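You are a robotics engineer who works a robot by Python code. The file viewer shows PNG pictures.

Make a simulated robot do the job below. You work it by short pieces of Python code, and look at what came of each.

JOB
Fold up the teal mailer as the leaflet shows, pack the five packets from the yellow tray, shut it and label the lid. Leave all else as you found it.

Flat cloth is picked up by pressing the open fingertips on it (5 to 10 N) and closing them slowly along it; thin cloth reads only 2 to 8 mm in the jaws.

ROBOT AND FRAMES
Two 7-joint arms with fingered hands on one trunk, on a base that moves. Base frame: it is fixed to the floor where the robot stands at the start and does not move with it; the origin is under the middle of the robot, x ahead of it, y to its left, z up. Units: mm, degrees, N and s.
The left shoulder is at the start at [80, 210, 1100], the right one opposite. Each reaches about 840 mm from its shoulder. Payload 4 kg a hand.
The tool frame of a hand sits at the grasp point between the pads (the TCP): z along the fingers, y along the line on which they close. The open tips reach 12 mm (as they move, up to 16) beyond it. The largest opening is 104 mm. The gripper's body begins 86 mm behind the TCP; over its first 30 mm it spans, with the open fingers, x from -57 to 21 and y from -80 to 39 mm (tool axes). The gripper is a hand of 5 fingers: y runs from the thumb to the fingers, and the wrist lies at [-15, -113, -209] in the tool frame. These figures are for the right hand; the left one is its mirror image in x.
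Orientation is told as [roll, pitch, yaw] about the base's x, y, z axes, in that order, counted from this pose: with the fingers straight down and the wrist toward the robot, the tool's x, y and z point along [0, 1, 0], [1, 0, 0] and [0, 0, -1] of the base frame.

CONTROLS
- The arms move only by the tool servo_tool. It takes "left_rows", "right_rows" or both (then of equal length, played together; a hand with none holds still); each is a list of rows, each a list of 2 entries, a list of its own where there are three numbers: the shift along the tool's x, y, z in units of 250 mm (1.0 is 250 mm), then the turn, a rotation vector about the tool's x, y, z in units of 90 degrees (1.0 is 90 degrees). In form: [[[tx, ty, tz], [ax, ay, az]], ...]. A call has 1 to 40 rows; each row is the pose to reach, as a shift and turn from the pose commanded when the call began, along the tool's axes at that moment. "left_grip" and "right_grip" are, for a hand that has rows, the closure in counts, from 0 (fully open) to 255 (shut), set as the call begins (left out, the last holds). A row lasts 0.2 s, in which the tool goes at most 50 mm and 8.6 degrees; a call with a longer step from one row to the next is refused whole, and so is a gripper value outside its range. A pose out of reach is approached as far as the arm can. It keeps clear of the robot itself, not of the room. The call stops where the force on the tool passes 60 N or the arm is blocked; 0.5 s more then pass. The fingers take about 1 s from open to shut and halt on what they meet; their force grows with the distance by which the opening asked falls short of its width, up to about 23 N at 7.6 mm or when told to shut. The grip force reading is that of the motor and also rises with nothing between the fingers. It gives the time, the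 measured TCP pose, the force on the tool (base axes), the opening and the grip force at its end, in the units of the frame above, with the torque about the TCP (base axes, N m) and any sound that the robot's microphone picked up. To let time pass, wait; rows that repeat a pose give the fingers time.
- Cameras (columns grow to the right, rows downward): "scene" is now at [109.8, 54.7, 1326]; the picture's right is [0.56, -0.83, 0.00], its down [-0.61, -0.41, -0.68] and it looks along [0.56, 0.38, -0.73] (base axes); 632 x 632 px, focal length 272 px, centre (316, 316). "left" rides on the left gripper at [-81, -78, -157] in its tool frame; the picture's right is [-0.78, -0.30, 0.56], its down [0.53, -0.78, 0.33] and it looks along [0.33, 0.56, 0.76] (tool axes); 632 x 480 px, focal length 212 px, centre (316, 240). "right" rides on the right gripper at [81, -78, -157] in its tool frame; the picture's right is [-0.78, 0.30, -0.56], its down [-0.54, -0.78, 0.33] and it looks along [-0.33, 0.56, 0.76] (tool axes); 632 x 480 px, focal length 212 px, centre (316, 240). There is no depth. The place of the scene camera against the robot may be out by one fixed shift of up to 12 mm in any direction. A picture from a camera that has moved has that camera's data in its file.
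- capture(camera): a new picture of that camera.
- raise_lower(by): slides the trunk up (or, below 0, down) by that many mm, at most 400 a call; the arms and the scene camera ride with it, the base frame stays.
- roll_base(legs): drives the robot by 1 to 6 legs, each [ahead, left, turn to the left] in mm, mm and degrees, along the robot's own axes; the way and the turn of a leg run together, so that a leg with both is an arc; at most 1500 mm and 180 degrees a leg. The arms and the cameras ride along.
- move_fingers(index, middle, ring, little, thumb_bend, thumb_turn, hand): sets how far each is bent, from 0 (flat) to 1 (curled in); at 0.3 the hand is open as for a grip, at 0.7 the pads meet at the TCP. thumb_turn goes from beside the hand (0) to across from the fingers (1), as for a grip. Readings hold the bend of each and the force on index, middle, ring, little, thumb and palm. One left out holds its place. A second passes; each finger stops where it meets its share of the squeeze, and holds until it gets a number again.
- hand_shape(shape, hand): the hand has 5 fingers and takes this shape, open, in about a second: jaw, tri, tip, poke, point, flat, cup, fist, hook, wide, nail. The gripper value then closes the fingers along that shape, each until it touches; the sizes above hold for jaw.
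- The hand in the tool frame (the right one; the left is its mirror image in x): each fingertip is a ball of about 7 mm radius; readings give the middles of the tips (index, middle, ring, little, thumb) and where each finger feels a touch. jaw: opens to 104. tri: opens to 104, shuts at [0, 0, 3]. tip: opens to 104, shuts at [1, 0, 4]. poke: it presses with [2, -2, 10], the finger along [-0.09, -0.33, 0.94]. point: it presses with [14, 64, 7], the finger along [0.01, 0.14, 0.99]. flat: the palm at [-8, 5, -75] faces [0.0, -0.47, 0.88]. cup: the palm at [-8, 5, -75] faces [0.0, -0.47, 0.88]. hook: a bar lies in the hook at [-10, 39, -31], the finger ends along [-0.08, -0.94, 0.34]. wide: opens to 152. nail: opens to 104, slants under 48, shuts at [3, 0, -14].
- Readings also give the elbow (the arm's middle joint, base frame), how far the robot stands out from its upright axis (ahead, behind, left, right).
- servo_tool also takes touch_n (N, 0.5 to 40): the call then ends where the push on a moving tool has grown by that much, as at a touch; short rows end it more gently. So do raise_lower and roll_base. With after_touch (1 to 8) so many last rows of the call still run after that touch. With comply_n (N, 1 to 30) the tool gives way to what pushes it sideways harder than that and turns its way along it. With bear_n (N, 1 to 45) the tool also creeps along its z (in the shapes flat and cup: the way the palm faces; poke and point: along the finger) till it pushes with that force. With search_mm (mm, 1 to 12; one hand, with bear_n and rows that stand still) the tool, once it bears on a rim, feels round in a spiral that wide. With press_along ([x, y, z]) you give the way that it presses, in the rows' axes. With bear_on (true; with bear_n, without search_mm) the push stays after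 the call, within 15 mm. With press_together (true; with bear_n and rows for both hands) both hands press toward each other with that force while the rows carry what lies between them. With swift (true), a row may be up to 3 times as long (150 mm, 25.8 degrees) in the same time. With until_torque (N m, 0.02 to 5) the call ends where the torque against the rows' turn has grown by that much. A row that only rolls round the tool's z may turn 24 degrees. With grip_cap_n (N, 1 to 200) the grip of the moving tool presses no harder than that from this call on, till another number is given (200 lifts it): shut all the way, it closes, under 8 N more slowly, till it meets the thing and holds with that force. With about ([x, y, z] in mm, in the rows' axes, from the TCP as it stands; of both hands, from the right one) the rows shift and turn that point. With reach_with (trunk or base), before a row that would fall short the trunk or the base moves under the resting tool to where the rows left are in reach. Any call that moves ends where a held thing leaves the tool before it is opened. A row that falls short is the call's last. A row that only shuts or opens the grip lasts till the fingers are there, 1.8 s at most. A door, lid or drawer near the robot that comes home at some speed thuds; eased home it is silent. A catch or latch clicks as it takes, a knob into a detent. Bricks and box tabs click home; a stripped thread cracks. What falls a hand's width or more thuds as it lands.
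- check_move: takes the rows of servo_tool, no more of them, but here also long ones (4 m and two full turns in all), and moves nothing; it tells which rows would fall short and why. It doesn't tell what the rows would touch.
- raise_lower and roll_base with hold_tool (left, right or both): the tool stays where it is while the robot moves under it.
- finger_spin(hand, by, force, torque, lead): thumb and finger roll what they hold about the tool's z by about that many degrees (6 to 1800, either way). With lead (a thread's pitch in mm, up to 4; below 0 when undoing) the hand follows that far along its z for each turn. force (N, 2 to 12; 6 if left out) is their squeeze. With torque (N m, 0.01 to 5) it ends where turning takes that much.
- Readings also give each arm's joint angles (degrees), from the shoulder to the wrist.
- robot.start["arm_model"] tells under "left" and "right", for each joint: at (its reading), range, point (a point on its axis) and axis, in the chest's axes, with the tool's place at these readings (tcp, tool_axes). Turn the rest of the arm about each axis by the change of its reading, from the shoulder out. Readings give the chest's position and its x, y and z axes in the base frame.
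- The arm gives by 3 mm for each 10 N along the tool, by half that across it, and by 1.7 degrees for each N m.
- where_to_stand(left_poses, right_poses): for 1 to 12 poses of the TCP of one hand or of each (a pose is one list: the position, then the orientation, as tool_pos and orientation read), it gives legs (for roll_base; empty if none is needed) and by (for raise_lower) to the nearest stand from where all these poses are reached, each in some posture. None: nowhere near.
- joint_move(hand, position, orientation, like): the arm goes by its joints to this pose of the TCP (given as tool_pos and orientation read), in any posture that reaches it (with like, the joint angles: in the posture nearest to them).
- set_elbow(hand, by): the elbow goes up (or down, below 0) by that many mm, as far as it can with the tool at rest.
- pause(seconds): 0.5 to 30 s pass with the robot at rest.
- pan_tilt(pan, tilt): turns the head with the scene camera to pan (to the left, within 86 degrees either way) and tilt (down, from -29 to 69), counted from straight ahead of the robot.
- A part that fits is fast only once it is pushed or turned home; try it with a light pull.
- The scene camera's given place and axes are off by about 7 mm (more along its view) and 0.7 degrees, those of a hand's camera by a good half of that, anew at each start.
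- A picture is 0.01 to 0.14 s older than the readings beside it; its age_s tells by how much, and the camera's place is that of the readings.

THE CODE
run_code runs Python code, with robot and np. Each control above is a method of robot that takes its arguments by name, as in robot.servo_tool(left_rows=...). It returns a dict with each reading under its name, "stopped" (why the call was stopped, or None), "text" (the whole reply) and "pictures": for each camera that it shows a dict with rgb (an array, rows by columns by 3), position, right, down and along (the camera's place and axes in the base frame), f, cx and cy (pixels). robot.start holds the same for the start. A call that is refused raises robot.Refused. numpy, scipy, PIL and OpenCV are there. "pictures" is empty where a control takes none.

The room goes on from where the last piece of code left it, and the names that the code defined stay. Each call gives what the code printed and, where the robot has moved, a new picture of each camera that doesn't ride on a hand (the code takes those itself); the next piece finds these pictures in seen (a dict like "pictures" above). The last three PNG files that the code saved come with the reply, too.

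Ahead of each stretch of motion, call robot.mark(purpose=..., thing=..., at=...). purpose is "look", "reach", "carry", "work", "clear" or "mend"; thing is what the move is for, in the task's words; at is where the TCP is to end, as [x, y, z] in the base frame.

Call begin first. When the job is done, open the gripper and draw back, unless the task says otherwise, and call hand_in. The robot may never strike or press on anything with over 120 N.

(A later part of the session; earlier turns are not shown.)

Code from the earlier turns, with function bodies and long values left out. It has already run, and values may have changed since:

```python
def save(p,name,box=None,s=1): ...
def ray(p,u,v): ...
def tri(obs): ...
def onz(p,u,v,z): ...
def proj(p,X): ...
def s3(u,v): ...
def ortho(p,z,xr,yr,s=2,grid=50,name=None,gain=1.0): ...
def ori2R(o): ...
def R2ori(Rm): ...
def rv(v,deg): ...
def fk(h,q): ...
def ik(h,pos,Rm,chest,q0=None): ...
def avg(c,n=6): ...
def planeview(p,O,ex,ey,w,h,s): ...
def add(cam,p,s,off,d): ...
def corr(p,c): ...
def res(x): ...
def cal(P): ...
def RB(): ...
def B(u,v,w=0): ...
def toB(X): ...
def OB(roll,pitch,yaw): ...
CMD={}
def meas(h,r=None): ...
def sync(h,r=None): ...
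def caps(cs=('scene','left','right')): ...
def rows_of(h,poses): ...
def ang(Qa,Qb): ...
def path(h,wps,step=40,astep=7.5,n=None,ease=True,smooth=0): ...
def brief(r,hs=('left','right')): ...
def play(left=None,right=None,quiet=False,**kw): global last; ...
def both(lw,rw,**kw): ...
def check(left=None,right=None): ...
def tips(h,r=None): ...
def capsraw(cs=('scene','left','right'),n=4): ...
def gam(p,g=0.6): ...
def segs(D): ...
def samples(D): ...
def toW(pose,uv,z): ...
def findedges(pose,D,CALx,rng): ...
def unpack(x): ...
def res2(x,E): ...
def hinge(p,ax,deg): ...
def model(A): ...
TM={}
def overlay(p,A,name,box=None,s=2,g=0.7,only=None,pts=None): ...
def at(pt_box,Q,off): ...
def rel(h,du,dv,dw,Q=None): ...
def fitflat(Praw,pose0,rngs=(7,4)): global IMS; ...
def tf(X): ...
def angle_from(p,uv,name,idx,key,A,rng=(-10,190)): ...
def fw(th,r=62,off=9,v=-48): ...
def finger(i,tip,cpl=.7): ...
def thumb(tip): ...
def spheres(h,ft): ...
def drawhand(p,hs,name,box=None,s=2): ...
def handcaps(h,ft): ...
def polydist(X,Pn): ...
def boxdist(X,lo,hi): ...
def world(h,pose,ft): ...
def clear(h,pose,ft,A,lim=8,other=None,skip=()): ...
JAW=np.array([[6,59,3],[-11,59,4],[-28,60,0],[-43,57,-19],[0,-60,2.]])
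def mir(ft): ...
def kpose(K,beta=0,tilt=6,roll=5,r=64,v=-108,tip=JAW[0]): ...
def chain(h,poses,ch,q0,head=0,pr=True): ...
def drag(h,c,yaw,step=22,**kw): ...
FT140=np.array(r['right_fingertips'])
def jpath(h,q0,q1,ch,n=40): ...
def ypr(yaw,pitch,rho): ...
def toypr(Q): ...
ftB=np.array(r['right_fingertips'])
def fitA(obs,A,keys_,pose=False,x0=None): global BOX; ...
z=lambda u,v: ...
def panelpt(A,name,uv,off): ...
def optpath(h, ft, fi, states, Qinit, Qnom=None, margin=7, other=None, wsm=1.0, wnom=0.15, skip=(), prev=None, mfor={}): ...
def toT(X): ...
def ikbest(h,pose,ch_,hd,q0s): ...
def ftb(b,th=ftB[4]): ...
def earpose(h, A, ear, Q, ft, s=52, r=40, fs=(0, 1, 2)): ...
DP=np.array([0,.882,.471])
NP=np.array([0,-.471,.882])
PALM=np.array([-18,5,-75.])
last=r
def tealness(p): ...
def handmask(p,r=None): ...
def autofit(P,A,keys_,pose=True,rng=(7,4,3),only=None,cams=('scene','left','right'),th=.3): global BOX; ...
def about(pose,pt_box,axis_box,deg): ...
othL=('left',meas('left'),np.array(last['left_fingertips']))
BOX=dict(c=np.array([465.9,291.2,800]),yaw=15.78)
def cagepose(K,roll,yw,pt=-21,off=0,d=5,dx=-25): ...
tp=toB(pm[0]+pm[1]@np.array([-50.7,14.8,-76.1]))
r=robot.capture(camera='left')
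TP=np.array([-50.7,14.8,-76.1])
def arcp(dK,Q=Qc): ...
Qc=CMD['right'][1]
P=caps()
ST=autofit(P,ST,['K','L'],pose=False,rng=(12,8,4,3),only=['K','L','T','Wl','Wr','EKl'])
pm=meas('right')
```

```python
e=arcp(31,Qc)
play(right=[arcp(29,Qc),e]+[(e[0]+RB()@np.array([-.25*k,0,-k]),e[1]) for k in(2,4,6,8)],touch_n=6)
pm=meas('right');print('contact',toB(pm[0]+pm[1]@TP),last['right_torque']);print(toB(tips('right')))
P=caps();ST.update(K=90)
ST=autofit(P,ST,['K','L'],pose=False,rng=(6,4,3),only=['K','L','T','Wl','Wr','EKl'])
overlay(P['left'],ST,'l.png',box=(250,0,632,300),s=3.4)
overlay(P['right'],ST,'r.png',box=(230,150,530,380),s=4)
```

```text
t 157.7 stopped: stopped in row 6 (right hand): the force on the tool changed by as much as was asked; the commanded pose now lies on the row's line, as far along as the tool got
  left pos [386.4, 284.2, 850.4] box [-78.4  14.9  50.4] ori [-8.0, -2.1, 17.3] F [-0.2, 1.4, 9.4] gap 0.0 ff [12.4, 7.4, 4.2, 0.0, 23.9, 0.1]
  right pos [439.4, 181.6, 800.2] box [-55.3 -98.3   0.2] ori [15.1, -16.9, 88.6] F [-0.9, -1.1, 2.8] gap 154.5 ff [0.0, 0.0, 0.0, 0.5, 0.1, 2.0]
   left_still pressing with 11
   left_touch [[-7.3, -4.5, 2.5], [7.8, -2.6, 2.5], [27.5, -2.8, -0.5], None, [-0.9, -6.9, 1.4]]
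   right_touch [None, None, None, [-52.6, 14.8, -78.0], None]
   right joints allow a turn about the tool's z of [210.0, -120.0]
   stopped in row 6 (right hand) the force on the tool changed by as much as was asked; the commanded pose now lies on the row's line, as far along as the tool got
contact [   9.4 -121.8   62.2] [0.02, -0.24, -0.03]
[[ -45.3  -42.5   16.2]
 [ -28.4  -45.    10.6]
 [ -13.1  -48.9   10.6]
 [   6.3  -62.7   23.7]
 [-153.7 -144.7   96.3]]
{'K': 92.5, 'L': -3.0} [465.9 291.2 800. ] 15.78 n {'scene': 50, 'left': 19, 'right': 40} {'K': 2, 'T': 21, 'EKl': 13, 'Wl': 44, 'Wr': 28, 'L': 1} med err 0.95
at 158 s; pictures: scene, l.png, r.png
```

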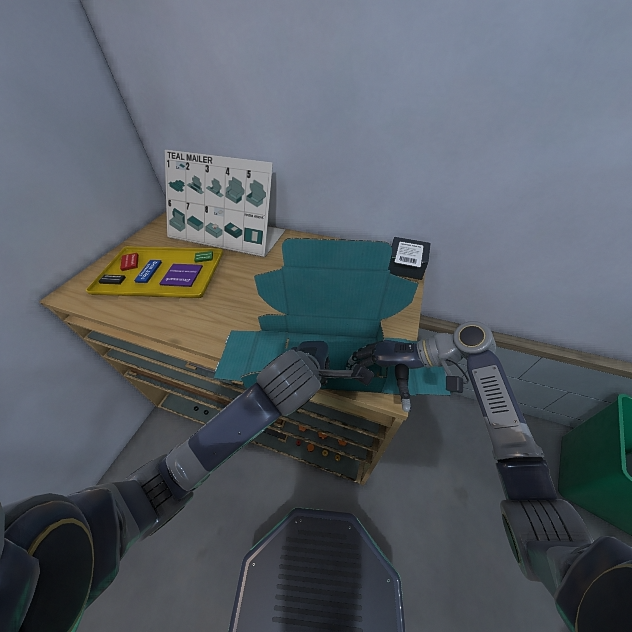

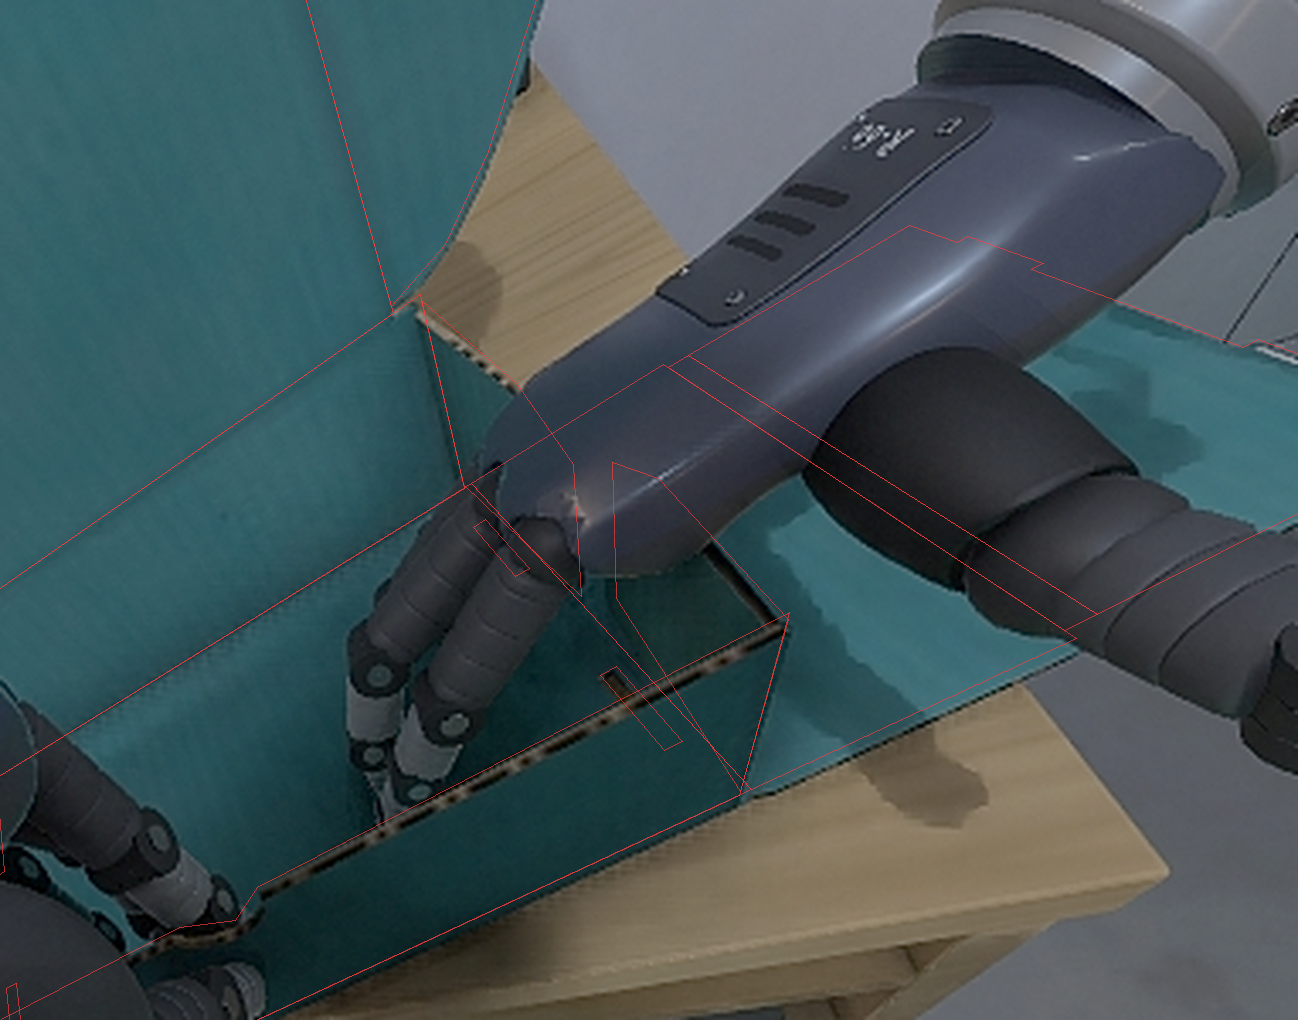

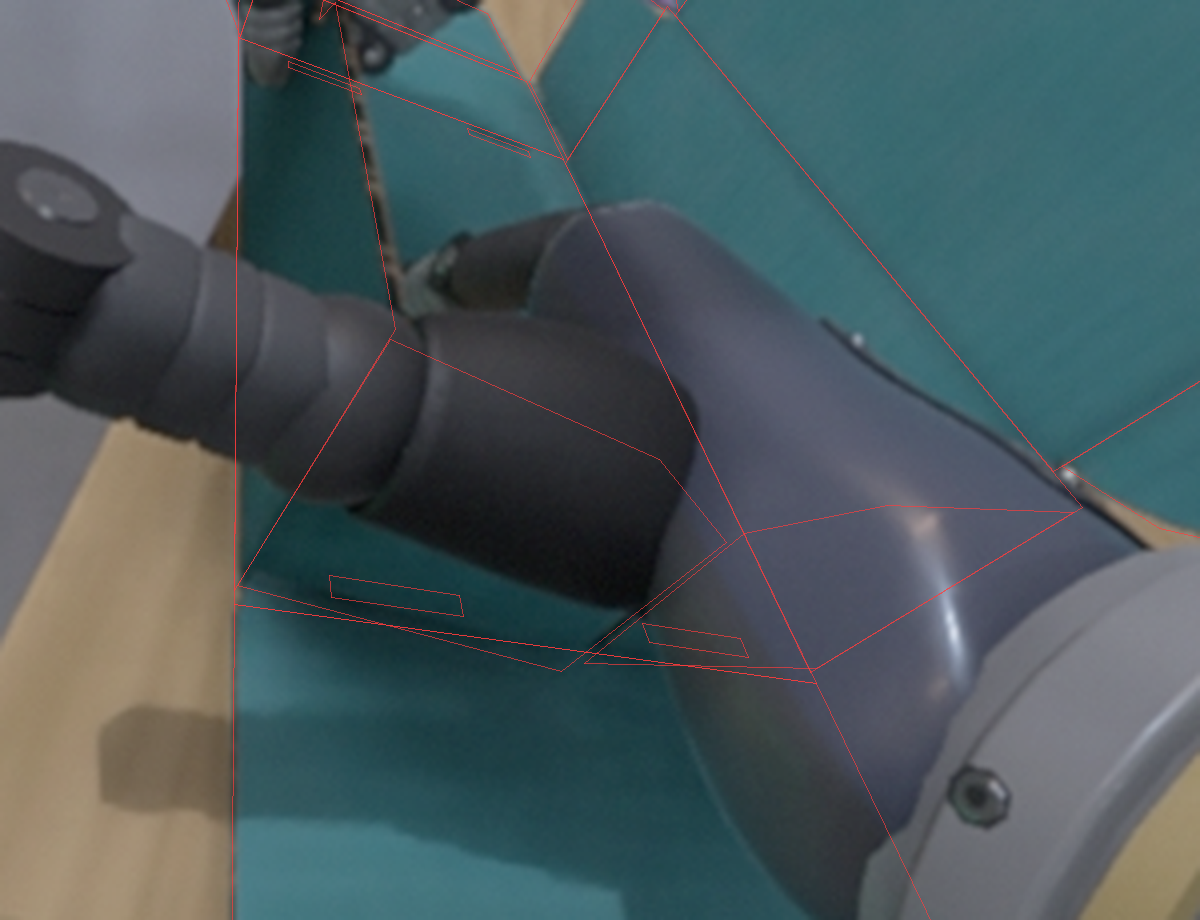

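```python
dn=lambda h:[float(x) for x in CMD[h][1].T@np.array([0,0,-1.])]
robot.mark(purpose='work',thing="teal mailer's right ears",at=[float(x) for x in CMD['right'][0]])
play(right=[CMD['right']]*5,bear_n=20,bear_on=True,press_along=dn('right'))
pm=meas('right');print('contact',toB(pm[0]+pm[1]@TP),last['right_torque'],last['right_bend']);print(toB(tips('right')))
F_=np.array(last['right_force']);T_=np.array(last['right_torque'])*1000
print('centre of pressure',toB(pm[0]+np.cross(F_,T_)/(F_@F_)))
P=caps()
overlay(P['left'],ST,'l.png',box=(250,0,632,300),s=3.4)
```

```text
t 159.2 stopped: None
  left pos [386.8, 284.1, 850.9] box [-78.   14.7  50.9] ori [-8.1, -2.3, 17.2] F [1.1, 0.0, 11.2] gap 0.0 ff [12.9, 8.3, 4.3, 0.0, 23.7, 0.0]
  right pos [441.6, 181.1, 796.0] box [-53.3 -99.3  -4. ] ori [14.1, -17.9, 88.8] F [-3.2, -3.0, 18.3] gap 154.5 ff [0.0, 7.0, 1.1, 1.9, 0.1, 10.1]
   left_mean force [-0.06, 0.83, 10.47]
   left_still pressing with 11
   left_touch [[-7.0, -3.6, 2.8], [9.7, -3.3, 2.8], [27.1, -3.2, -0.4], None, [-0.9, -7.2, 2.5]]
   right_mean force [-3.38, -2.9, 14.9]
   right_still pressing with 20
   right_touch [None, [-14.5, 62.4, 10.3], [-28.5, 59.0, 5.6], [-52.9, 15.2, -79.5], None]
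   right joints allow a turn about the tool's z of [140.0, -120.0]
contact [  10.  -123.7   59. ] [0.44, -0.95, -0.07] [0.32, 0.29, 0.29, 0.29, 0.03, 0.04]
[[ -43.6  -43.8   12.8]
 [ -26.5  -44.9    9.3]
 [ -11.2  -49.8    9. ]
 [   7.1  -63.4   22.3]
 [-153.8 -146.7   89.5]]
centre of pressure [  0.5 -91.6   8.3]
at 159 s; pictures: scene, l.png
```

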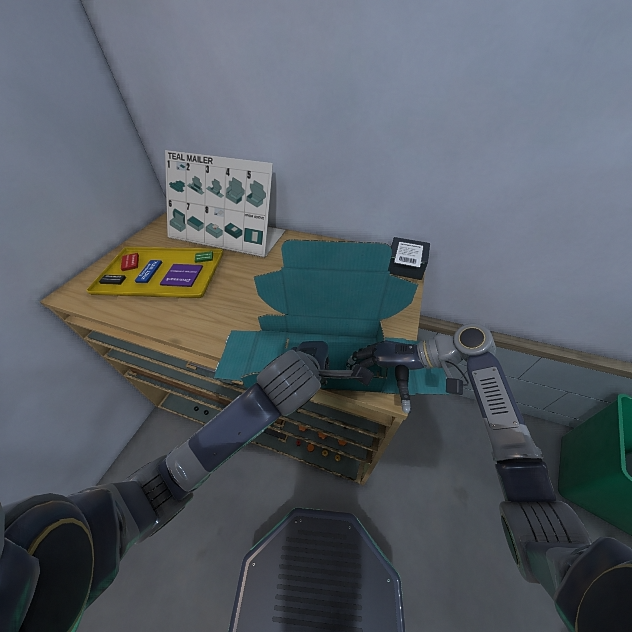

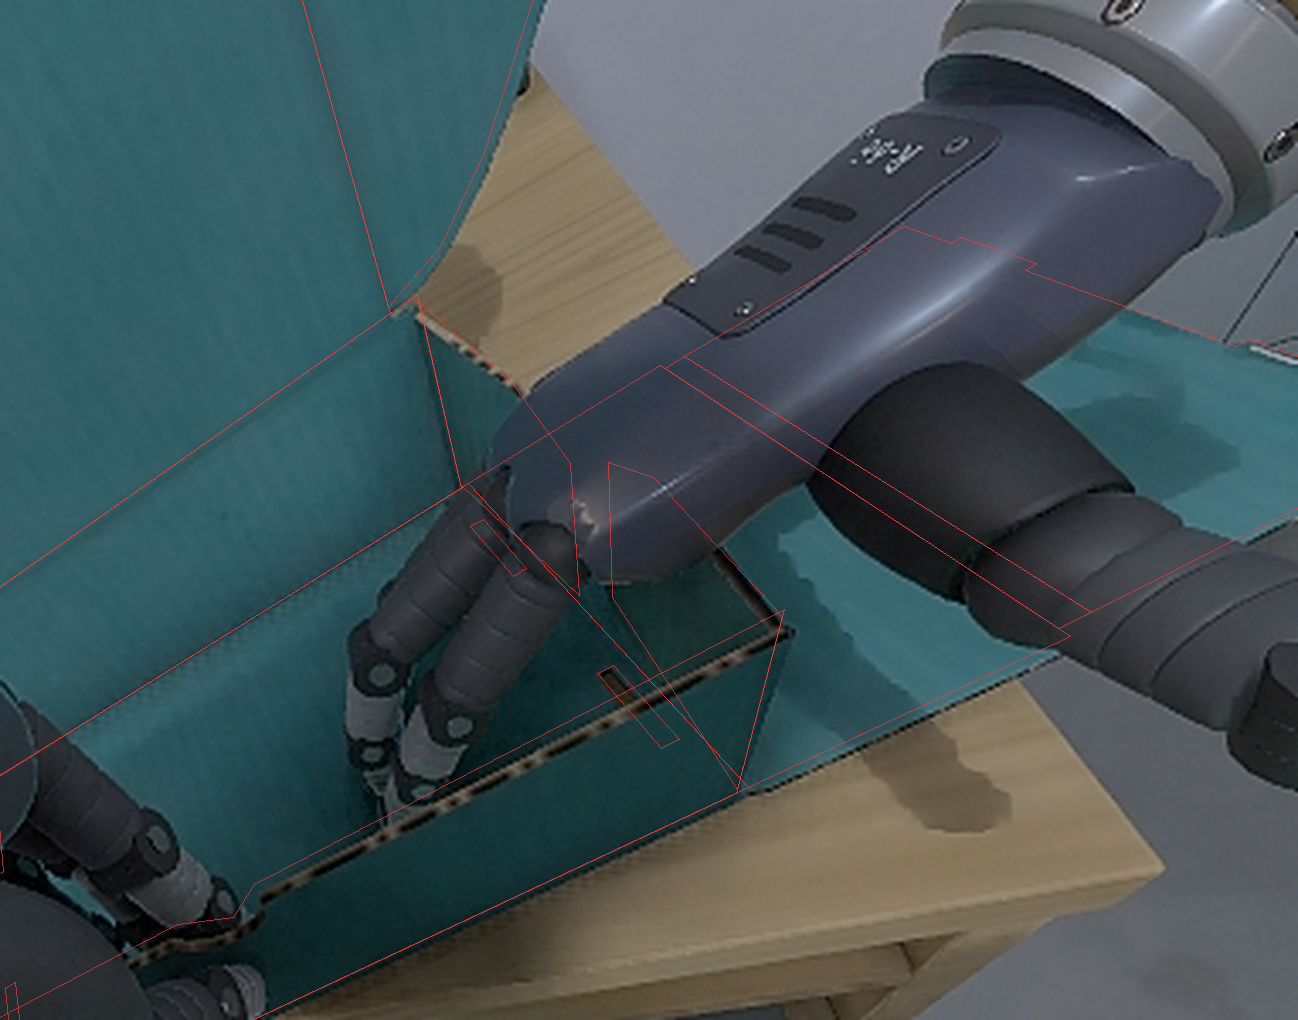

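```python
ST.update(K=92.3,L=-3,F=89,EKr=86,EFr=82)
othR=('right',meas('right'),np.array(last['right_fingertips']))
ftL=mir(FT140)
efl=[]
for E,yw,pt,s,fs in[(-38,-28,-22,52,(2,)),(-13,-30,-22,52,(2,)),(10,-38,-22,53,(2,)),(35,-48,-22,56,(2,)),(60,-58,-22,40,(0,)),(85,-68,-22,45,(0,)),(110,-74,-22,50,(0,)),(135,-76,-20,53,(0,)),(150,-76,-18,54,(0,)),(163,-76,-16,55,(0,))]:
    A=dict(ST,EFl=E);p_,i=earpose('left',A,'EFl',RB()@ypr(yw,pt,0),ftL,s=s,fs=fs,r=52);efl.append(p_)
    print(E,i,toB(p_[0]),clear('left',p_,ftL,dict(A,EFl=max(E,-12)),lim=8,other=othR))
A0_=dict(ST,EFl=82)
states=[];Qi=[]
for E,yw,pt,ro in[(-25,-80,-25,0),(0,-80,-25,0),(30,-78,-25,0),(60,-72,-25,0),(85,-62,-25,0),(110,-48,-25,0),(135,-34,-25,0),(162,-22,-25,0)]:
    A=dict(A0_,EKl=max(E,0));c=panelpt(dict(A,EKl=E),'EKl',(79+50,121+56),-8.2)
    states.append((A,'EKl',c));Qi.append(RB()@ypr(yw,pt,ro))
for (A,_,c),Q in zip(states,Qi):
    for fi in(0,1):
        p_=at(c,Q,ftL[fi]);print(A['EKl'],fi,toB(p_[0]),clear('left',p_,ftL,A,lim=6,other=othR)[:6])
```

```text
-38 2 [-158.4  146.3   41.5] []
-13 2 [-140.   160.6   41.8] [(-3, 'f3.2', 'EFl'), (-2, 'f2.1', 'EFl'), (-1, 'f2.2', 'EFl')]
10 2 [-120.1  171.1   42.2] [(-3, 'f2.1', 'EFl'), (-1, 'f2.2', 'EFl'), (-1, 'f3.2', 'EFl'), (3, 'f1.1', 'EFl'), (4, 'f1.2', 'EFl')]
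35 2 [-95.8 175.3  42.6] [(-2, 'f2.1', 'EFl'), (-1, 'f1.1', 'EFl'), (-1, 'f2.2', 'EFl'), (0, 'f1.2', 'EFl'), (3, 'f3.2', 'EFl'), (4, 'f0.1', 'EFl'), (5, 'f0.2', 'EFl')]
60 0 [-60.9 176.4  45.3] [(-5, 'f0.1', 'EFl'), (-3, 'f0.2', 'EFl'), (-3, 'f1.1', 'EFl'), (-3, 'f1.2', 'EFl'), (1, 'f2.2', 'EFl'), (6, 'f2.1', 'EFl')]
85 0 [-42.3 163.   45.6] [(-5, 'f0.1', 'EFl'), (-3, 'f0.2', 'EFl'), (2, 'f1.1', 'EFl'), (2, 'f1.2', 'EFl')]
110 0 [-33.4 142.   45.7] [(-4, 'f0.1', 'EFl'), (-3, 'f0.2', 'EFl'), (7, 'f1.1', 'EFl'), (8, 'f1.2', 'EFl')]
135 0 [-38.9 120.1  46.6] [(-3, 'f0.1', 'EFl'), (-2, 'f0.2', 'EFl')]
150 0 [-48.2 109.3  47.5] [(-2, 'f0.1', 'EFl'), (-2, 'f0.2', 'EFl')]
163 0 [-58.4 102.   48.4] [(-1, 'f0.1', 'EFl'), (-1, 'f0.2', 'EFl'), (7, 't.2', 'EFl'), (7, 't.2', 'F')]
0 0 [108.  198.4  42.5] []
0 1 [ 91.7 195.2  42.6] [(5, 'f0.1', 'EKl')]
0 0 [ 85.2 207.1  41.5] [(-2, 'f0.1', 'EKl'), (0, 'f0.2', 'EKl')]
0 1 [ 68.9 204.   41.7] [(-1, 'f0.1', 'EKl'), (0, 'f0.2', 'EKl'), (0, 'f1.1', 'EKl'), (0, 'f1.2', 'EKl')]
30 0 [ 55.  203.7  40.4] [(-3, 'f0.1', 'EKl'), (-1, 'f0.2', 'EKl')]
30 1 [ 38.9 200.   40.5] [(-2, 'f1.1', 'EKl'), (-1, 'f0.2', 'EKl'), (-1, 'f1.2', 'EKl'), (0, 'f0.1', 'EKl')]
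60 0 [ 28.4 185.9  39.4] [(-3, 'f0.1', 'EKl'), (-2, 'f0.2', 'EKl')]
60 1 [ 12.7 180.5  39.6] [(-4, 'f0.2', 'EKl'), (-4, 'f1.1', 'EKl'), (-2, 'f1.2', 'EKl'), (-1, 'f0.1', 'EKl')]
85 0 [ 12.6 162.7  39. ] [(-4, 'f0.1', 'EKl'), (-3, 'f0.2', 'EKl'), (5, 'f1.1', 'EKl')]
85 1 [ -1.9 154.6  39.1] [(-7, 'f0.2', 'EKl'), (-4, 'f1.1', 'EKl'), (-3, 'f1.2', 'EKl'), (-2, 'f0.1', 'EKl')]
110 0 [  5.6 135.1  39. ] [(-4, 'f0.1', 'EKl'), (-3, 'f0.2', 'EKl'), (2, 'f1.1', 'EKl'), (3, 'f1.2', 'EKl')]
110 1 [ -6.5 123.8  39.1] [(-7, 'f0.2', 'EKl'), (-5, 'f1.1', 'EKl'), (-4, 'f1.2', 'EKl'), (-2, 'f0.1', 'EKl'), (4, 'f2.1', 'EKl'), (5, 'f2.2', 'EKl')]
135 0 [ 10.  108.1  39.4] [(-10, 't.1', 'EFl'), (-9, 't.2', 'EFl'), (-6, 't.0', 'EFl'), (-4, 'f0.1', 'EKl'), (-3, 'f0.2', 'EKl'), (-2, 'f1.1', 'EKl')]
135 1 [ 0.9 94.2 39.5] [(-13, 't.0', 'EFl'), (-9, 't.1', 'EFl'), (-5, 'f0.2', 'EKl'), (-5, 'f1.1', 'EKl'), (-4, 'f1.2', 'EKl'), (-1, 'f0.1', 'EKl')]
162 0 [26.4 86.2 40.2] [(-6, 'f1.1', 'EKl'), (-5, 'f1.2', 'EKl'), (-5, 'f2.1', 'EKl'), (-4, 'f0.1', 'EKl'), (-4, 'f2.2', 'EKl'), (-3, 'f0.2', 'EKl')]
162 1 [20.4 70.7 40.3] [(-5, 'f1.1', 'EKl'), (-4, 'f1.2', 'EKl'), (-4, 'f2.1', 'EKl'), (-3, 'f2.2', 'EKl'), (0, 'f0.2', 'EKl'), (1, 'f0.1', 'EKl')]
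at 159 s; pictures: none, as the robot has not moved
```

```python
def ftj(y):
    # jaw with finger tips at +y (right hand)
    t=(y-31)/(59-31) ;f=FT140+(JAW-FT140)*t if y>=31 else FT140+(np.array([[6,7,4],[-11,7,4],[-27,8,0],[-42,10,-12],[0,-8,3.]])-FT140)*(31-y)/24
    return f
def settle(h,pose,ft,A,panel):
    # shift along the panel's normal until the hand just touches its outer face
    S_,N_=spheres(h,ft);Pn=model(A)[panel];n=RB()@TM[panel][:3,2]
    for d in np.arange(14,-14,-.5):
        p=pose[0]-n*d;X=toB(p+S_[:,:3]@pose[1].T)
        if (polydist(X,Pn)-S_[:,3]).min()<=.2: break
    return (p,pose[1])
ftL=mir(ftj(19));ftL[3]=[43,30,-11]
efl=[]
for E,yw,pt,s,fs in[(-38,-28,-26,52,(2,)),(-13,-30,-26,50,(2,)),(10,-38,-26,51,(2,)),(35,-48,-26,54,(2,)),(60,-58,-26,38,(0,)),(85,-68,-26,43,(0,)),(110,-74,-24,48,(0,)),(135,-78,-20,52,(0,)),(150,-80,-17,54,(0,)),(164,-82,-14,55,(0,))]:
    A=dict(ST,EFl=E);p_,i=earpose('left',A,'EFl',RB()@ypr(yw,pt,0),ftL,s=s,fs=fs,r=48);p_=settle('left',p_,ftL,A,'EFl');efl.append(p_)
    print(E,i,toB(p_[0]),clear('left',p_,ftL,dict(A,EFl=max(E,-12)),lim=8,other=othR)[:6])
ekl=[]
for E,yw,pt,s in[(-22,-78,-22,54),(0,-78,-22,54),(30,-76,-22,54),(60,-70,-22,54),(85,-60,-20,54),(110,-48,-18,54),(135,-32,-18,55),(150,-24,-20,56),(164,-18,-22,56)]:
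    A=dict(A0_,EKl=E);p_,i=earpose('left',A,'EKl',RB()@ypr(yw,pt,0),ftL,s=s,fs=(0,),r=52);p_=settle('left',p_,ftL,A,'EKl');ekl.append(p_)
    print(E,i,toB(p_[0]),clear('left',p_,ftL,dict(A,EKl=max(E,0)),lim=10,other=othR)[:7])
```

```text
-38 2 [-158.5  132.6   39.9] []
-13 2 [-141.9  150.1   40.2] [(1, 'f3.2', 'EFl')]
10 2 [-121.3  164.1   40.6] [(0, 'f3.2', 'EFl'), (6, 'f2.1', 'EFl'), (8, 'f2.2', 'EFl')]
35 2 [-93.7 168.8  41.1] [(0, 'f3.2', 'EFl'), (2, 'f2.1', 'EFl'), (3, 'f2.2', 'EFl'), (4, 'f1.1', 'EFl'), (5, 'f1.2', 'EFl')]
60 0 [-58.7 170.3  44.6] [(0, 'f0.1', 'EFl'), (0, 'f1.1', 'EFl'), (1, 'f0.2', 'EFl'), (1, 'f1.2', 'EFl'), (5, 'f2.2', 'EFl'), (6, 'f2.1', 'EFl')]
85 0 [-40.  157.4  44.9] [(0, 'f0.1', 'EFl'), (1, 'f0.2', 'EFl'), (5, 'f1.1', 'EFl'), (6, 'f1.2', 'EFl')]
110 0 [-29.9 137.2  45.7] [(0, 'f0.1', 'EFl'), (1, 'f0.2', 'EFl')]
135 0 [-32.2 113.5  46.9] [(0, 'f0.1', 'EFl'), (1, 'f0.2', 'EFl')]
150 0 [-39.7 100.6  47.8] [(0, 'f0.1', 'EFl'), (1, 'f0.2', 'EFl')]
164 0 [-51.1  91.2  48.6] [(0, 'f0.1', 'EFl'), (1, 'f0.2', 'EFl')]
-22 0 [106.2 187.8  50.5] []
0 0 [ 87.6 194.8  49.8] [(0, 'f0.1', 'EKl'), (1, 'f0.2', 'EKl'), (8, 't.2', 'EKl')]
30 0 [ 60.4 193.2  48.7] [(0, 'f0.1', 'EKl'), (1, 'f0.2', 'EKl')]
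60 0 [ 35.5 179.3  47.8] [(0, 'f0.1', 'EKl'), (1, 'f0.2', 'EKl')]
85 0 [ 19.7 159.8  48. ] [(0, 'f0.1', 'EKl'), (1, 'f0.2', 'EKl'), (10, 'f1.1', 'EKl')]
110 0 [ 12.1 135.3  48.5] [(0, 'f0.1', 'EKl'), (1, 'f0.2', 'EKl'), (6, 'f1.1', 'EKl'), (7, 'f1.2', 'EKl'), (9, 't.2', 'EFl')]
135 0 [ 13.2 108.5  48.7] [(-9, 't.1', 'EFl'), (-4, 't.2', 'EFl'), (-1, 't.0', 'EFl'), (0, 'f0.1', 'EKl'), (1, 'f0.2', 'EKl'), (3, 'f1.1', 'EKl'), (5, 'f1.2', 'EKl')]
150 0 [20.5 93.  48.4] [(0, 'f0.1', 'EKl'), (1, 'f0.2', 'EKl'), (1, 'f1.1', 'EKl'), (2, 'f1.2', 'EKl'), (4, 'f2.1', 'EKl'), (5, 'f2.2', 'EKl'), (6, 'f3.2', 'EKl')]
164 0 [29.5 82.9 48.2] [(0, 'f1.1', 'EKl'), (1, 'f0.1', 'EKl'), (1, 'f1.2', 'EKl'), (1, 'f2.1', 'EKl'), (1, 'f3.2', 'EKl'), (2, 'f2.2', 'EKl'), (3, 'f0.2', 'EKl')]
at 159 s; pictures: none, as the robot has not moved
```

```python
ekl=[]
for E,yw,pt,s,r_ in[(-20,-78,-22,54,52),(0,-78,-22,54,52),(30,-76,-22,54,52),(60,-70,-20,54,52),(85,-62,-16,54,54),(110,-52,-9,54,56),(135,-40,-3,56,57),(150,-28,-8,57,56),(164,-18,-18,57,54)]:
    A=dict(A0_,EKl=E);p_,i=earpose('left',A,'EKl',RB()@ypr(yw,pt,0),ftL,s=s,fs=(0,),r=r_);p_=settle('left',p_,ftL,A,'EKl');ekl.append(p_)
    print(E,i,toB(p_[0]),[c for c in clear('left',p_,ftL,dict(A,EKl=max(E,0)),lim=12,other=othR) if c[2]!='EKl' or c[0]<0][:7])
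sync('left')
wa=[(B(-80,22,88),RB()@rv([1,0,0],-7)@ypr(-3,-6,0)),(B(-118,70,96),RB()@ypr(-16,-16,0)),(B(-156,118,70),RB()@ypr(-25,-23,0))]
pa=path('left',wa+[efl[0]],smooth=1,step=30)
for p_ in pa: print(toB(p_[0]),clear('left',p_,ftL,ST,lim=10,other=othR)[:4])
sv=CMD['left'];CMD['left']=efl[-1]
wb=[(B(-34,108,74),RB()@ypr(-80,-15,0)),(B(-14,150,92),RB()@ypr(-80,-18,0)),(B(40,215,80),RB()@ypr(-80,-20,0)),(B(92,226,62),RB()@ypr(-80,-22,0)),(B(110,206,52),RB()@ypr(-79,-22,0))]
for p_ in path('left',wb+[ekl[0]],smooth=1,step=30): print(toB(p_[0]),clear('left',p_,ftL,A0_,lim=12,other=othR)[:4])
CMD['left']=sv
ps=path('left',wa+efl+wb+ekl,step=45,astep=8);print(len(ps));check(left=ps)
```

```text
-20 0 [104.6 188.7  50.5] []
0 0 [ 87.6 194.8  49.8] [(10, 'f0.0', 'Wl')]
30 0 [ 60.4 193.2  48.7] [(12, 'f1.0', 'Wl')]
60 0 [ 35.7 179.8  48.5] [(9, 'f2.0', 'Wl'), (11, 'f2.1', 'Wl'), (11, 'palm', 'Wl')]
85 0 [ 20.3 161.   51.3] [(5, 'palm', 'Wl'), (8, 'f3.0', 'Wl'), (9, 'f2.0', 'Wl'), (10, 'f2.1', 'Wl'), (10, 'f3.1', 'Wl')]
110 0 [ 12.5 137.9  55.5] [(7, 'f3.0', 'Wl'), (7, 'f3.1', 'Wl'), (8, 'palm', 'Wl'), (9, 'f3.2', 'Wl'), (12, 'f2.0', 'Wl')]
135 0 [ 12.1 111.9  58.7] [(-3, 't.2', 'EFl'), (-1, 't.1', 'EFl'), (6, 'f3.1', 'Wl'), (6, 'f3.2', 'K'), (6, 'palm', 'Wl'), (7, 'f3.0', 'Wl'), (7, 'f3.2', 'Wl')]
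150 0 [17.6 95.  56.3] [(5, 'f3.2', 'K'), (7, 'f2.0', 'L'), (7, 'f3.1', 'Wl'), (7, 'f3.2', 'Wl'), (8, 'f2.0', 'Wl'), (8, 'f2.1', 'L'), (8, 'f3.2', 'L')]
164 0 [28.  82.2 51.5] [(3, 'f3.2', 'K'), (5, 'f3.2', 'L'), (5, 'f3.2', 'Wl'), (6, 'f2.0', 'L'), (6, 'f2.1', 'K'), (6, 'f2.1', 'L'), (7, 'f3.1', 'Wl')]
[-79.8  19.1  67.6] [(10, 't.2', 'F')]
[-86.4  29.4  83.8] [(6, 'f0.2', 'F'), (6, 'f1.2', 'F'), (9, 'f2.2', 'F')]
[-99.9  47.1  92.2] [(7, 'f1.2', 'F'), (8, 'f0.2', 'F')]
[-116.3   67.9   92.3] []
[-133.    89.    85.3] []
[-147.5  108.9   71.8] []
[-155.8  123.8   55.1] []
[-158.5  132.6   39.9] []
[-42.9  99.9  60.5] [(-9, 't.2', 'EFl'), (-4, 't.1', 'EFl')]
[-32.  115.   74.2] [(-4, 't.2', 'EFl')]
[-20.  135.9  84.7] []
[ -6.2 157.9  88.4] []
[ 10.1 179.   86.6] [(11, 'f3.0', 'Wl'), (11, 'f3.1', 'Wl')]
[ 27.9 198.8  82.5] [(10, 'f2.0', 'Wl'), (11, 'f2.1', 'Wl')]
[ 48.3 213.6  76.7] []
[ 71.7 220.5  68.8] [(8, 'f0.2', 'EKl'), (11, 'f1.2', 'EKl')]
[ 93.  216.8  60.1] [(7, 'f0.2', 'EKl')]
[104.4 203.5  53.4] []
[104.6 188.7  50.5] []
30
every row is in reach
left fingertips at the last pose, as now bent (base frame): [[472.0, 370.0, 842.0], [474.0, 387.0, 842.0], [474.0, 404.0, 845.0], [480.0, 419.0, 861.0], [461.0, 376.0, 840.0]]
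at 159 s; pictures: scene
```

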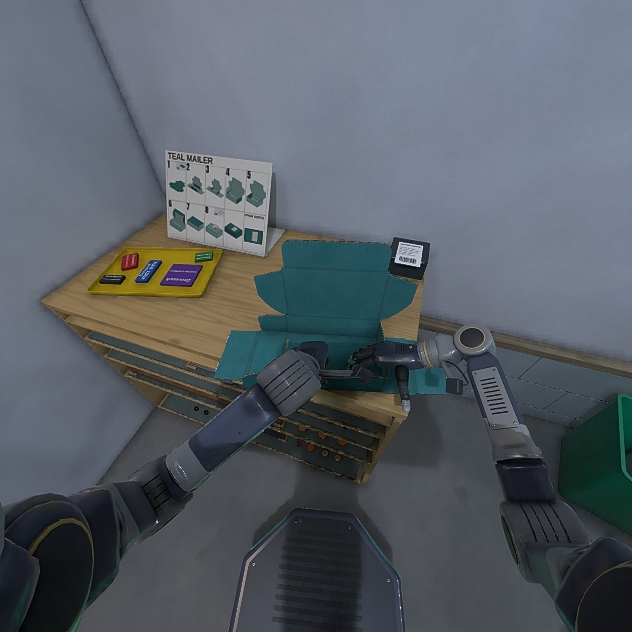

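```python
robot.mark(purpose='reach',thing="teal mailer's left front ear",at=[float(x) for x in efl[0][0]])
play(left=[CMD['left']]+pa,left_grip=215)
print(last['left_fingertips'])
P=caps()
ST=autofit(P,ST,['F','K','EFl'],rng=(6,4,3),only=['base','F','K','EFl','EKl','Ol','Or','Il','Ir','Wl'])
overlay(P['scene'],ST,'s.png',box=(180,200,500,440),s=4)
overlay(P['left'],ST,'l.png',s=2)
```

```text
t 163.6 stopped: None
  left pos [279.1, 372.3, 835.5] box [-157.7  128.8   35.5] ori [0.0, -25.7, -12.1] F [0.0, -0.3, -0.4] gap 24.4 ff [0.0, 0.0, 0.0, 0.0, 0.0, 0.0]
  right pos [441.9, 181.2, 795.8] box [-53.  -99.3  -4.2] ori [14.0, -17.9, 89.0] F [-4.2, -3.7, 20.2] gap 154.5 ff [0.0, 7.9, 1.2, 2.1, 0.0, 11.1]
   right_still pressing with 20
   right_touch [None, [-13.7, 63.9, 11.3], [-28.4, 58.6, 4.4], [-53.3, 16.3, -78.5], None]
   left joints allow a turn about the tool's z of [80.0, -10.0]
[[-5.7, 19.4, 4.6], [10.7, 17.9, 3.6], [26.6, 19.0, 0.4], [43.5, 22.0, -11.2], [0.5, -20.1, 3.1]]
{'F': 85.2, 'K': 93.8, 'EFl': -9.6} [466.6 291.3 800. ] 15.55 n {'scene': 56, 'left': 47, 'right': 71} {'base': 23, 'F': 31, 'K': 1, 'EKl': 10, 'Wl': 41, 'Ol': 3, 'Il': 23, 'Or': 11, 'Ir': 18, 'EFl': 13} med err 0.26
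at 164 s; pictures: scene, s.png, l.png
```

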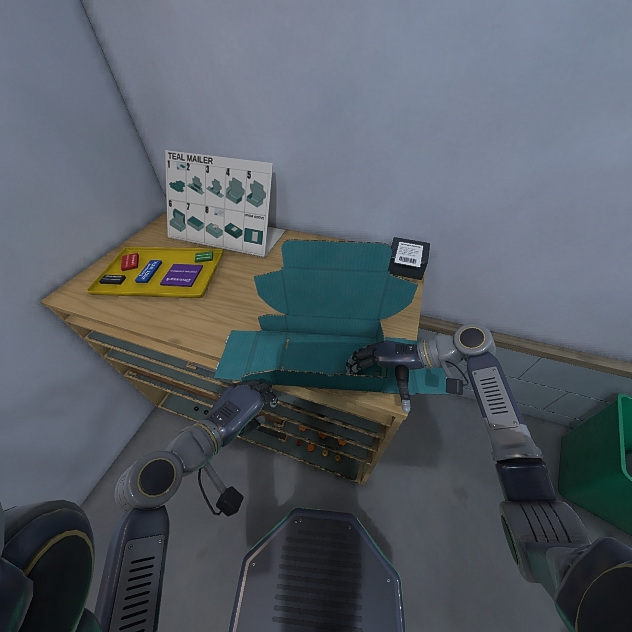

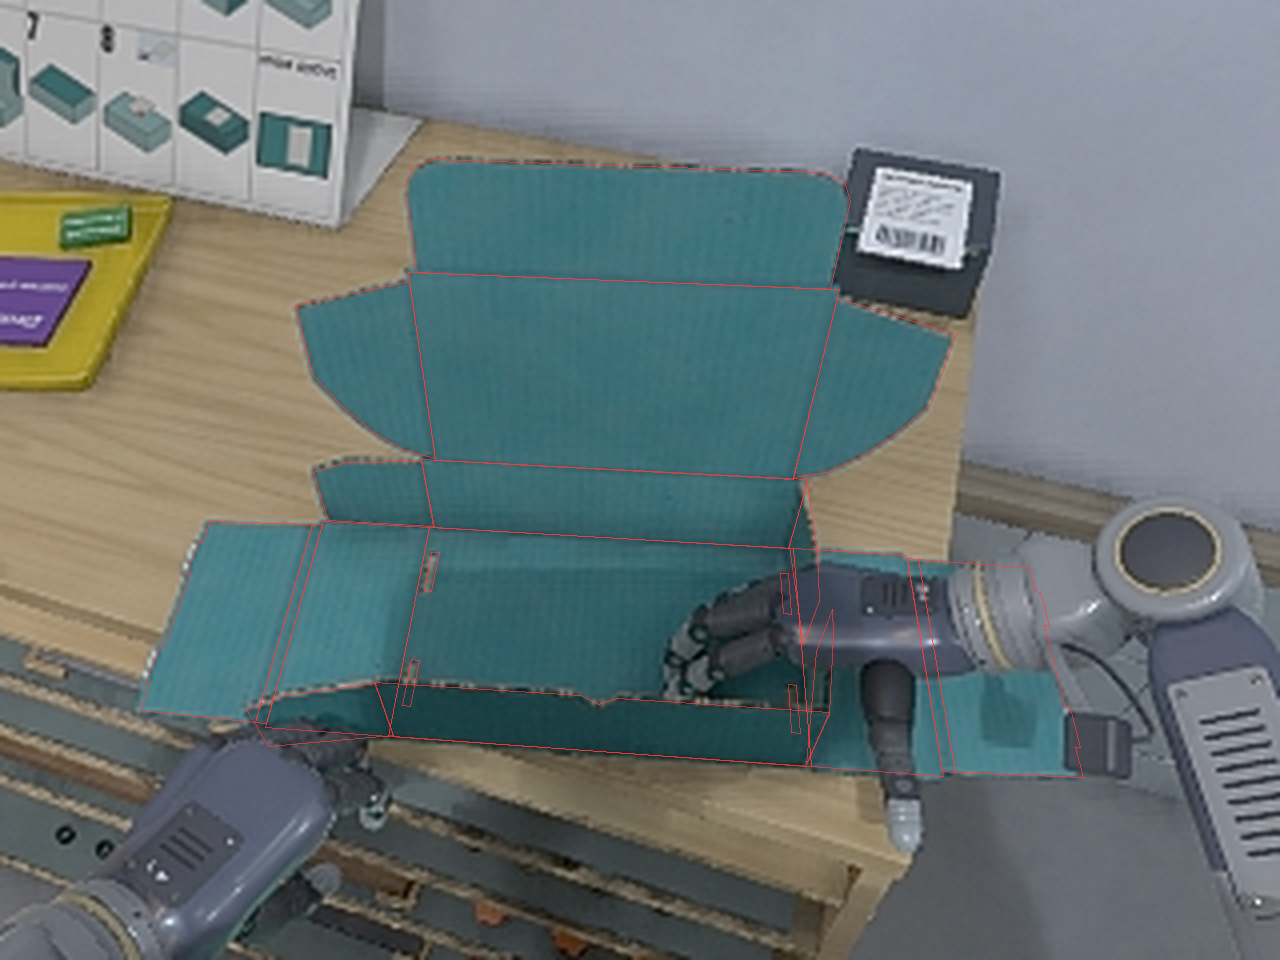

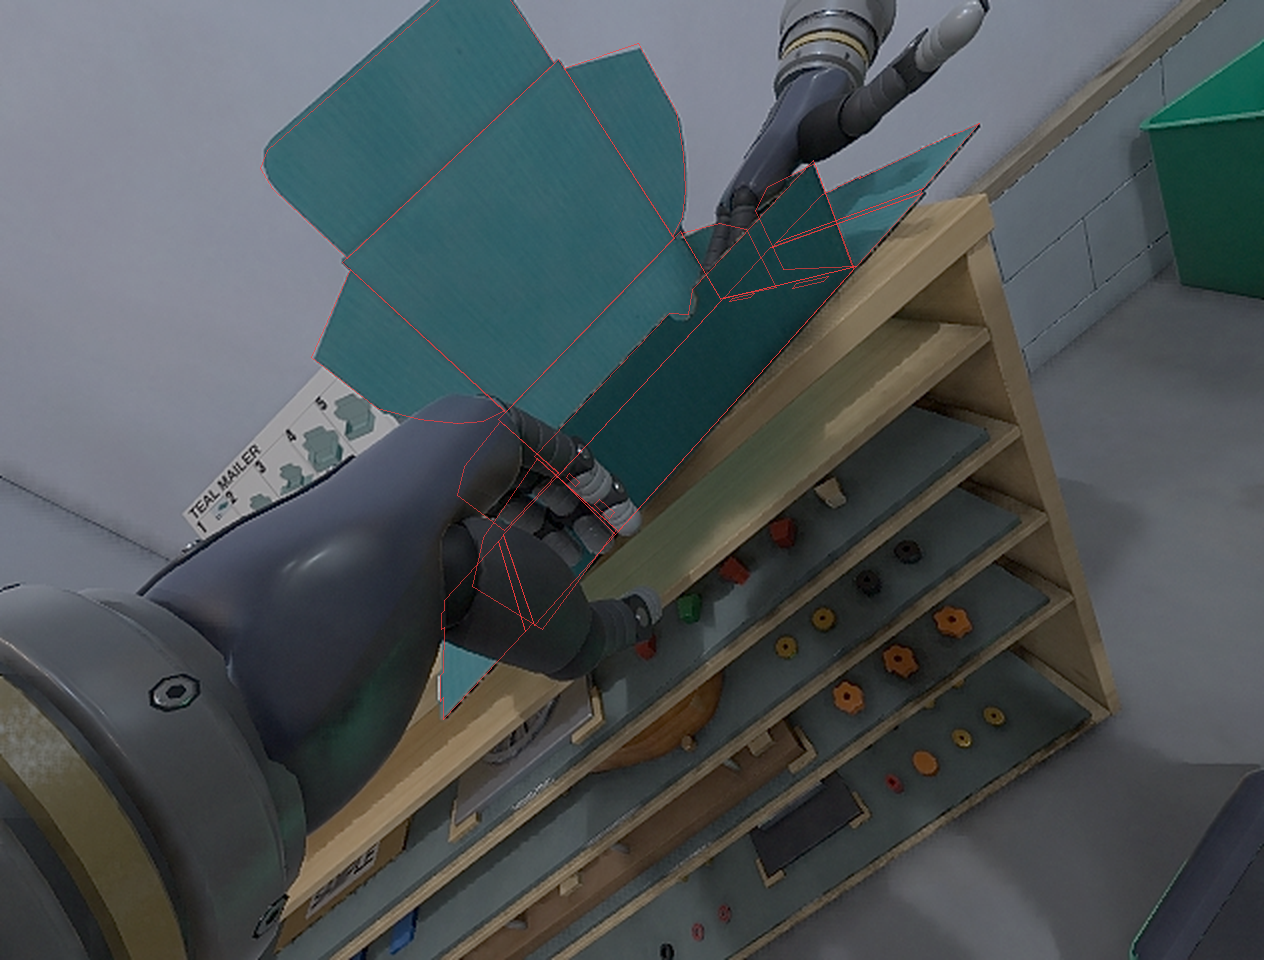

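```python
sync('left');ST.update(K=93,F=85.5)
ftL=np.array(last['left_fingertips'])
efl=[]
for E,yw,pt,s,fs,F_ in[(-13,-30,-26,50,(2,),87),(10,-38,-26,51,(2,),90),(35,-48,-26,54,(2,),91),(60,-58,-26,38,(0,),90),(85,-68,-26,43,(0,),88),(110,-74,-24,48,(0,),86),(135,-78,-20,52,(0,),85),(152,-80,-17,54,(0,),85),(160,-81,-15,55,(0,),85),(166,-82,-14,55,(0,),85)]:
    A=dict(ST,EFl=E,F=F_);p_,i=earpose('left',A,'EFl',RB()@ypr(yw,pt,0),ftL,s=s,fs=fs,r=48);efl.append(settle('left',p_,ftL,A,'EFl'))
robot.mark(purpose='work',thing="teal mailer's left front ear",at=[float(x) for x in efl[-1][0]])
play(left=path('left',efl[:-2],step=22,astep=6))
play(left=efl[-2:],touch_n=3)
P=caps();ST.update(EFl=164)
ST=autofit(P,ST,['F'],rng=(6,4,3),pose=False,only=['F'])
overlay(P['scene'],ST,'s.png',box=(230,300,400,420),s=7)
overlay(P['left'],ST,'l.png',s=2)
```

```text
t 167.0 stopped: None
  left pos [394.0, 375.1, 849.5] box [-47.4 100.2  49.5] ori [-0.1, -16.9, -64.1] F [0.8, 0.1, 0.0] gap 24.5 ff [0.6, 0.0, 0.0, 0.0, 0.0, 0.0]
  right pos [442.8, 181.7, 797.0] box [-52.3 -99.2  -3. ] ori [13.9, -17.9, 89.0] F [-4.2, -4.6, 20.9] gap 154.5 ff [0.0, 7.6, 1.3, 2.2, 0.0, 11.1]
   left_touch [[-15.0, 30.9, -9.8], None, None, None, None]
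   right_still pressing with 20
   right_touch [None, [-13.0, 63.5, 11.3], [-27.7, 58.4, 5.3], [-52.7, 16.5, -79.0], None]
   left joints allow a turn about the tool's z of [140.0, -140.0]
t 168.1 stopped: None
  left pos [385.2, 363.8, 850.1] box [-58.9  91.7  50.1] ori [-0.4, -13.9, -66.3] F [0.8, 0.3, -0.4] gap 24.7 ff [0.7, 0.1, 0.0, 0.0, 0.0, 0.0]
  right pos [442.8, 181.7, 797.0] box [-52.3 -99.2  -3. ] ori [14.0, -17.9, 89.0] F [-2.5, -3.8, 19.9] gap 154.5 ff [0.0, 7.5, 1.2, 2.1, 0.0, 11.1]
   left_touch [[-15.3, 29.5, -10.0], None, None, None, None]
   right_still pressing with 20
   right_touch [None, [-13.5, 64.7, 10.8], [-28.2, 59.3, 4.6], [-53.6, 16.2, -78.7], None]
   left joints allow a turn about the tool's z of [140.0, -140.0]
{'F': 70.3} [466.6 291.3 800. ] 15.55 n {'scene': 10, 'left': 12, 'right': 21} {'F': 43} med err 0.54
at 168 s; pictures: scene, s.png, l.png
```

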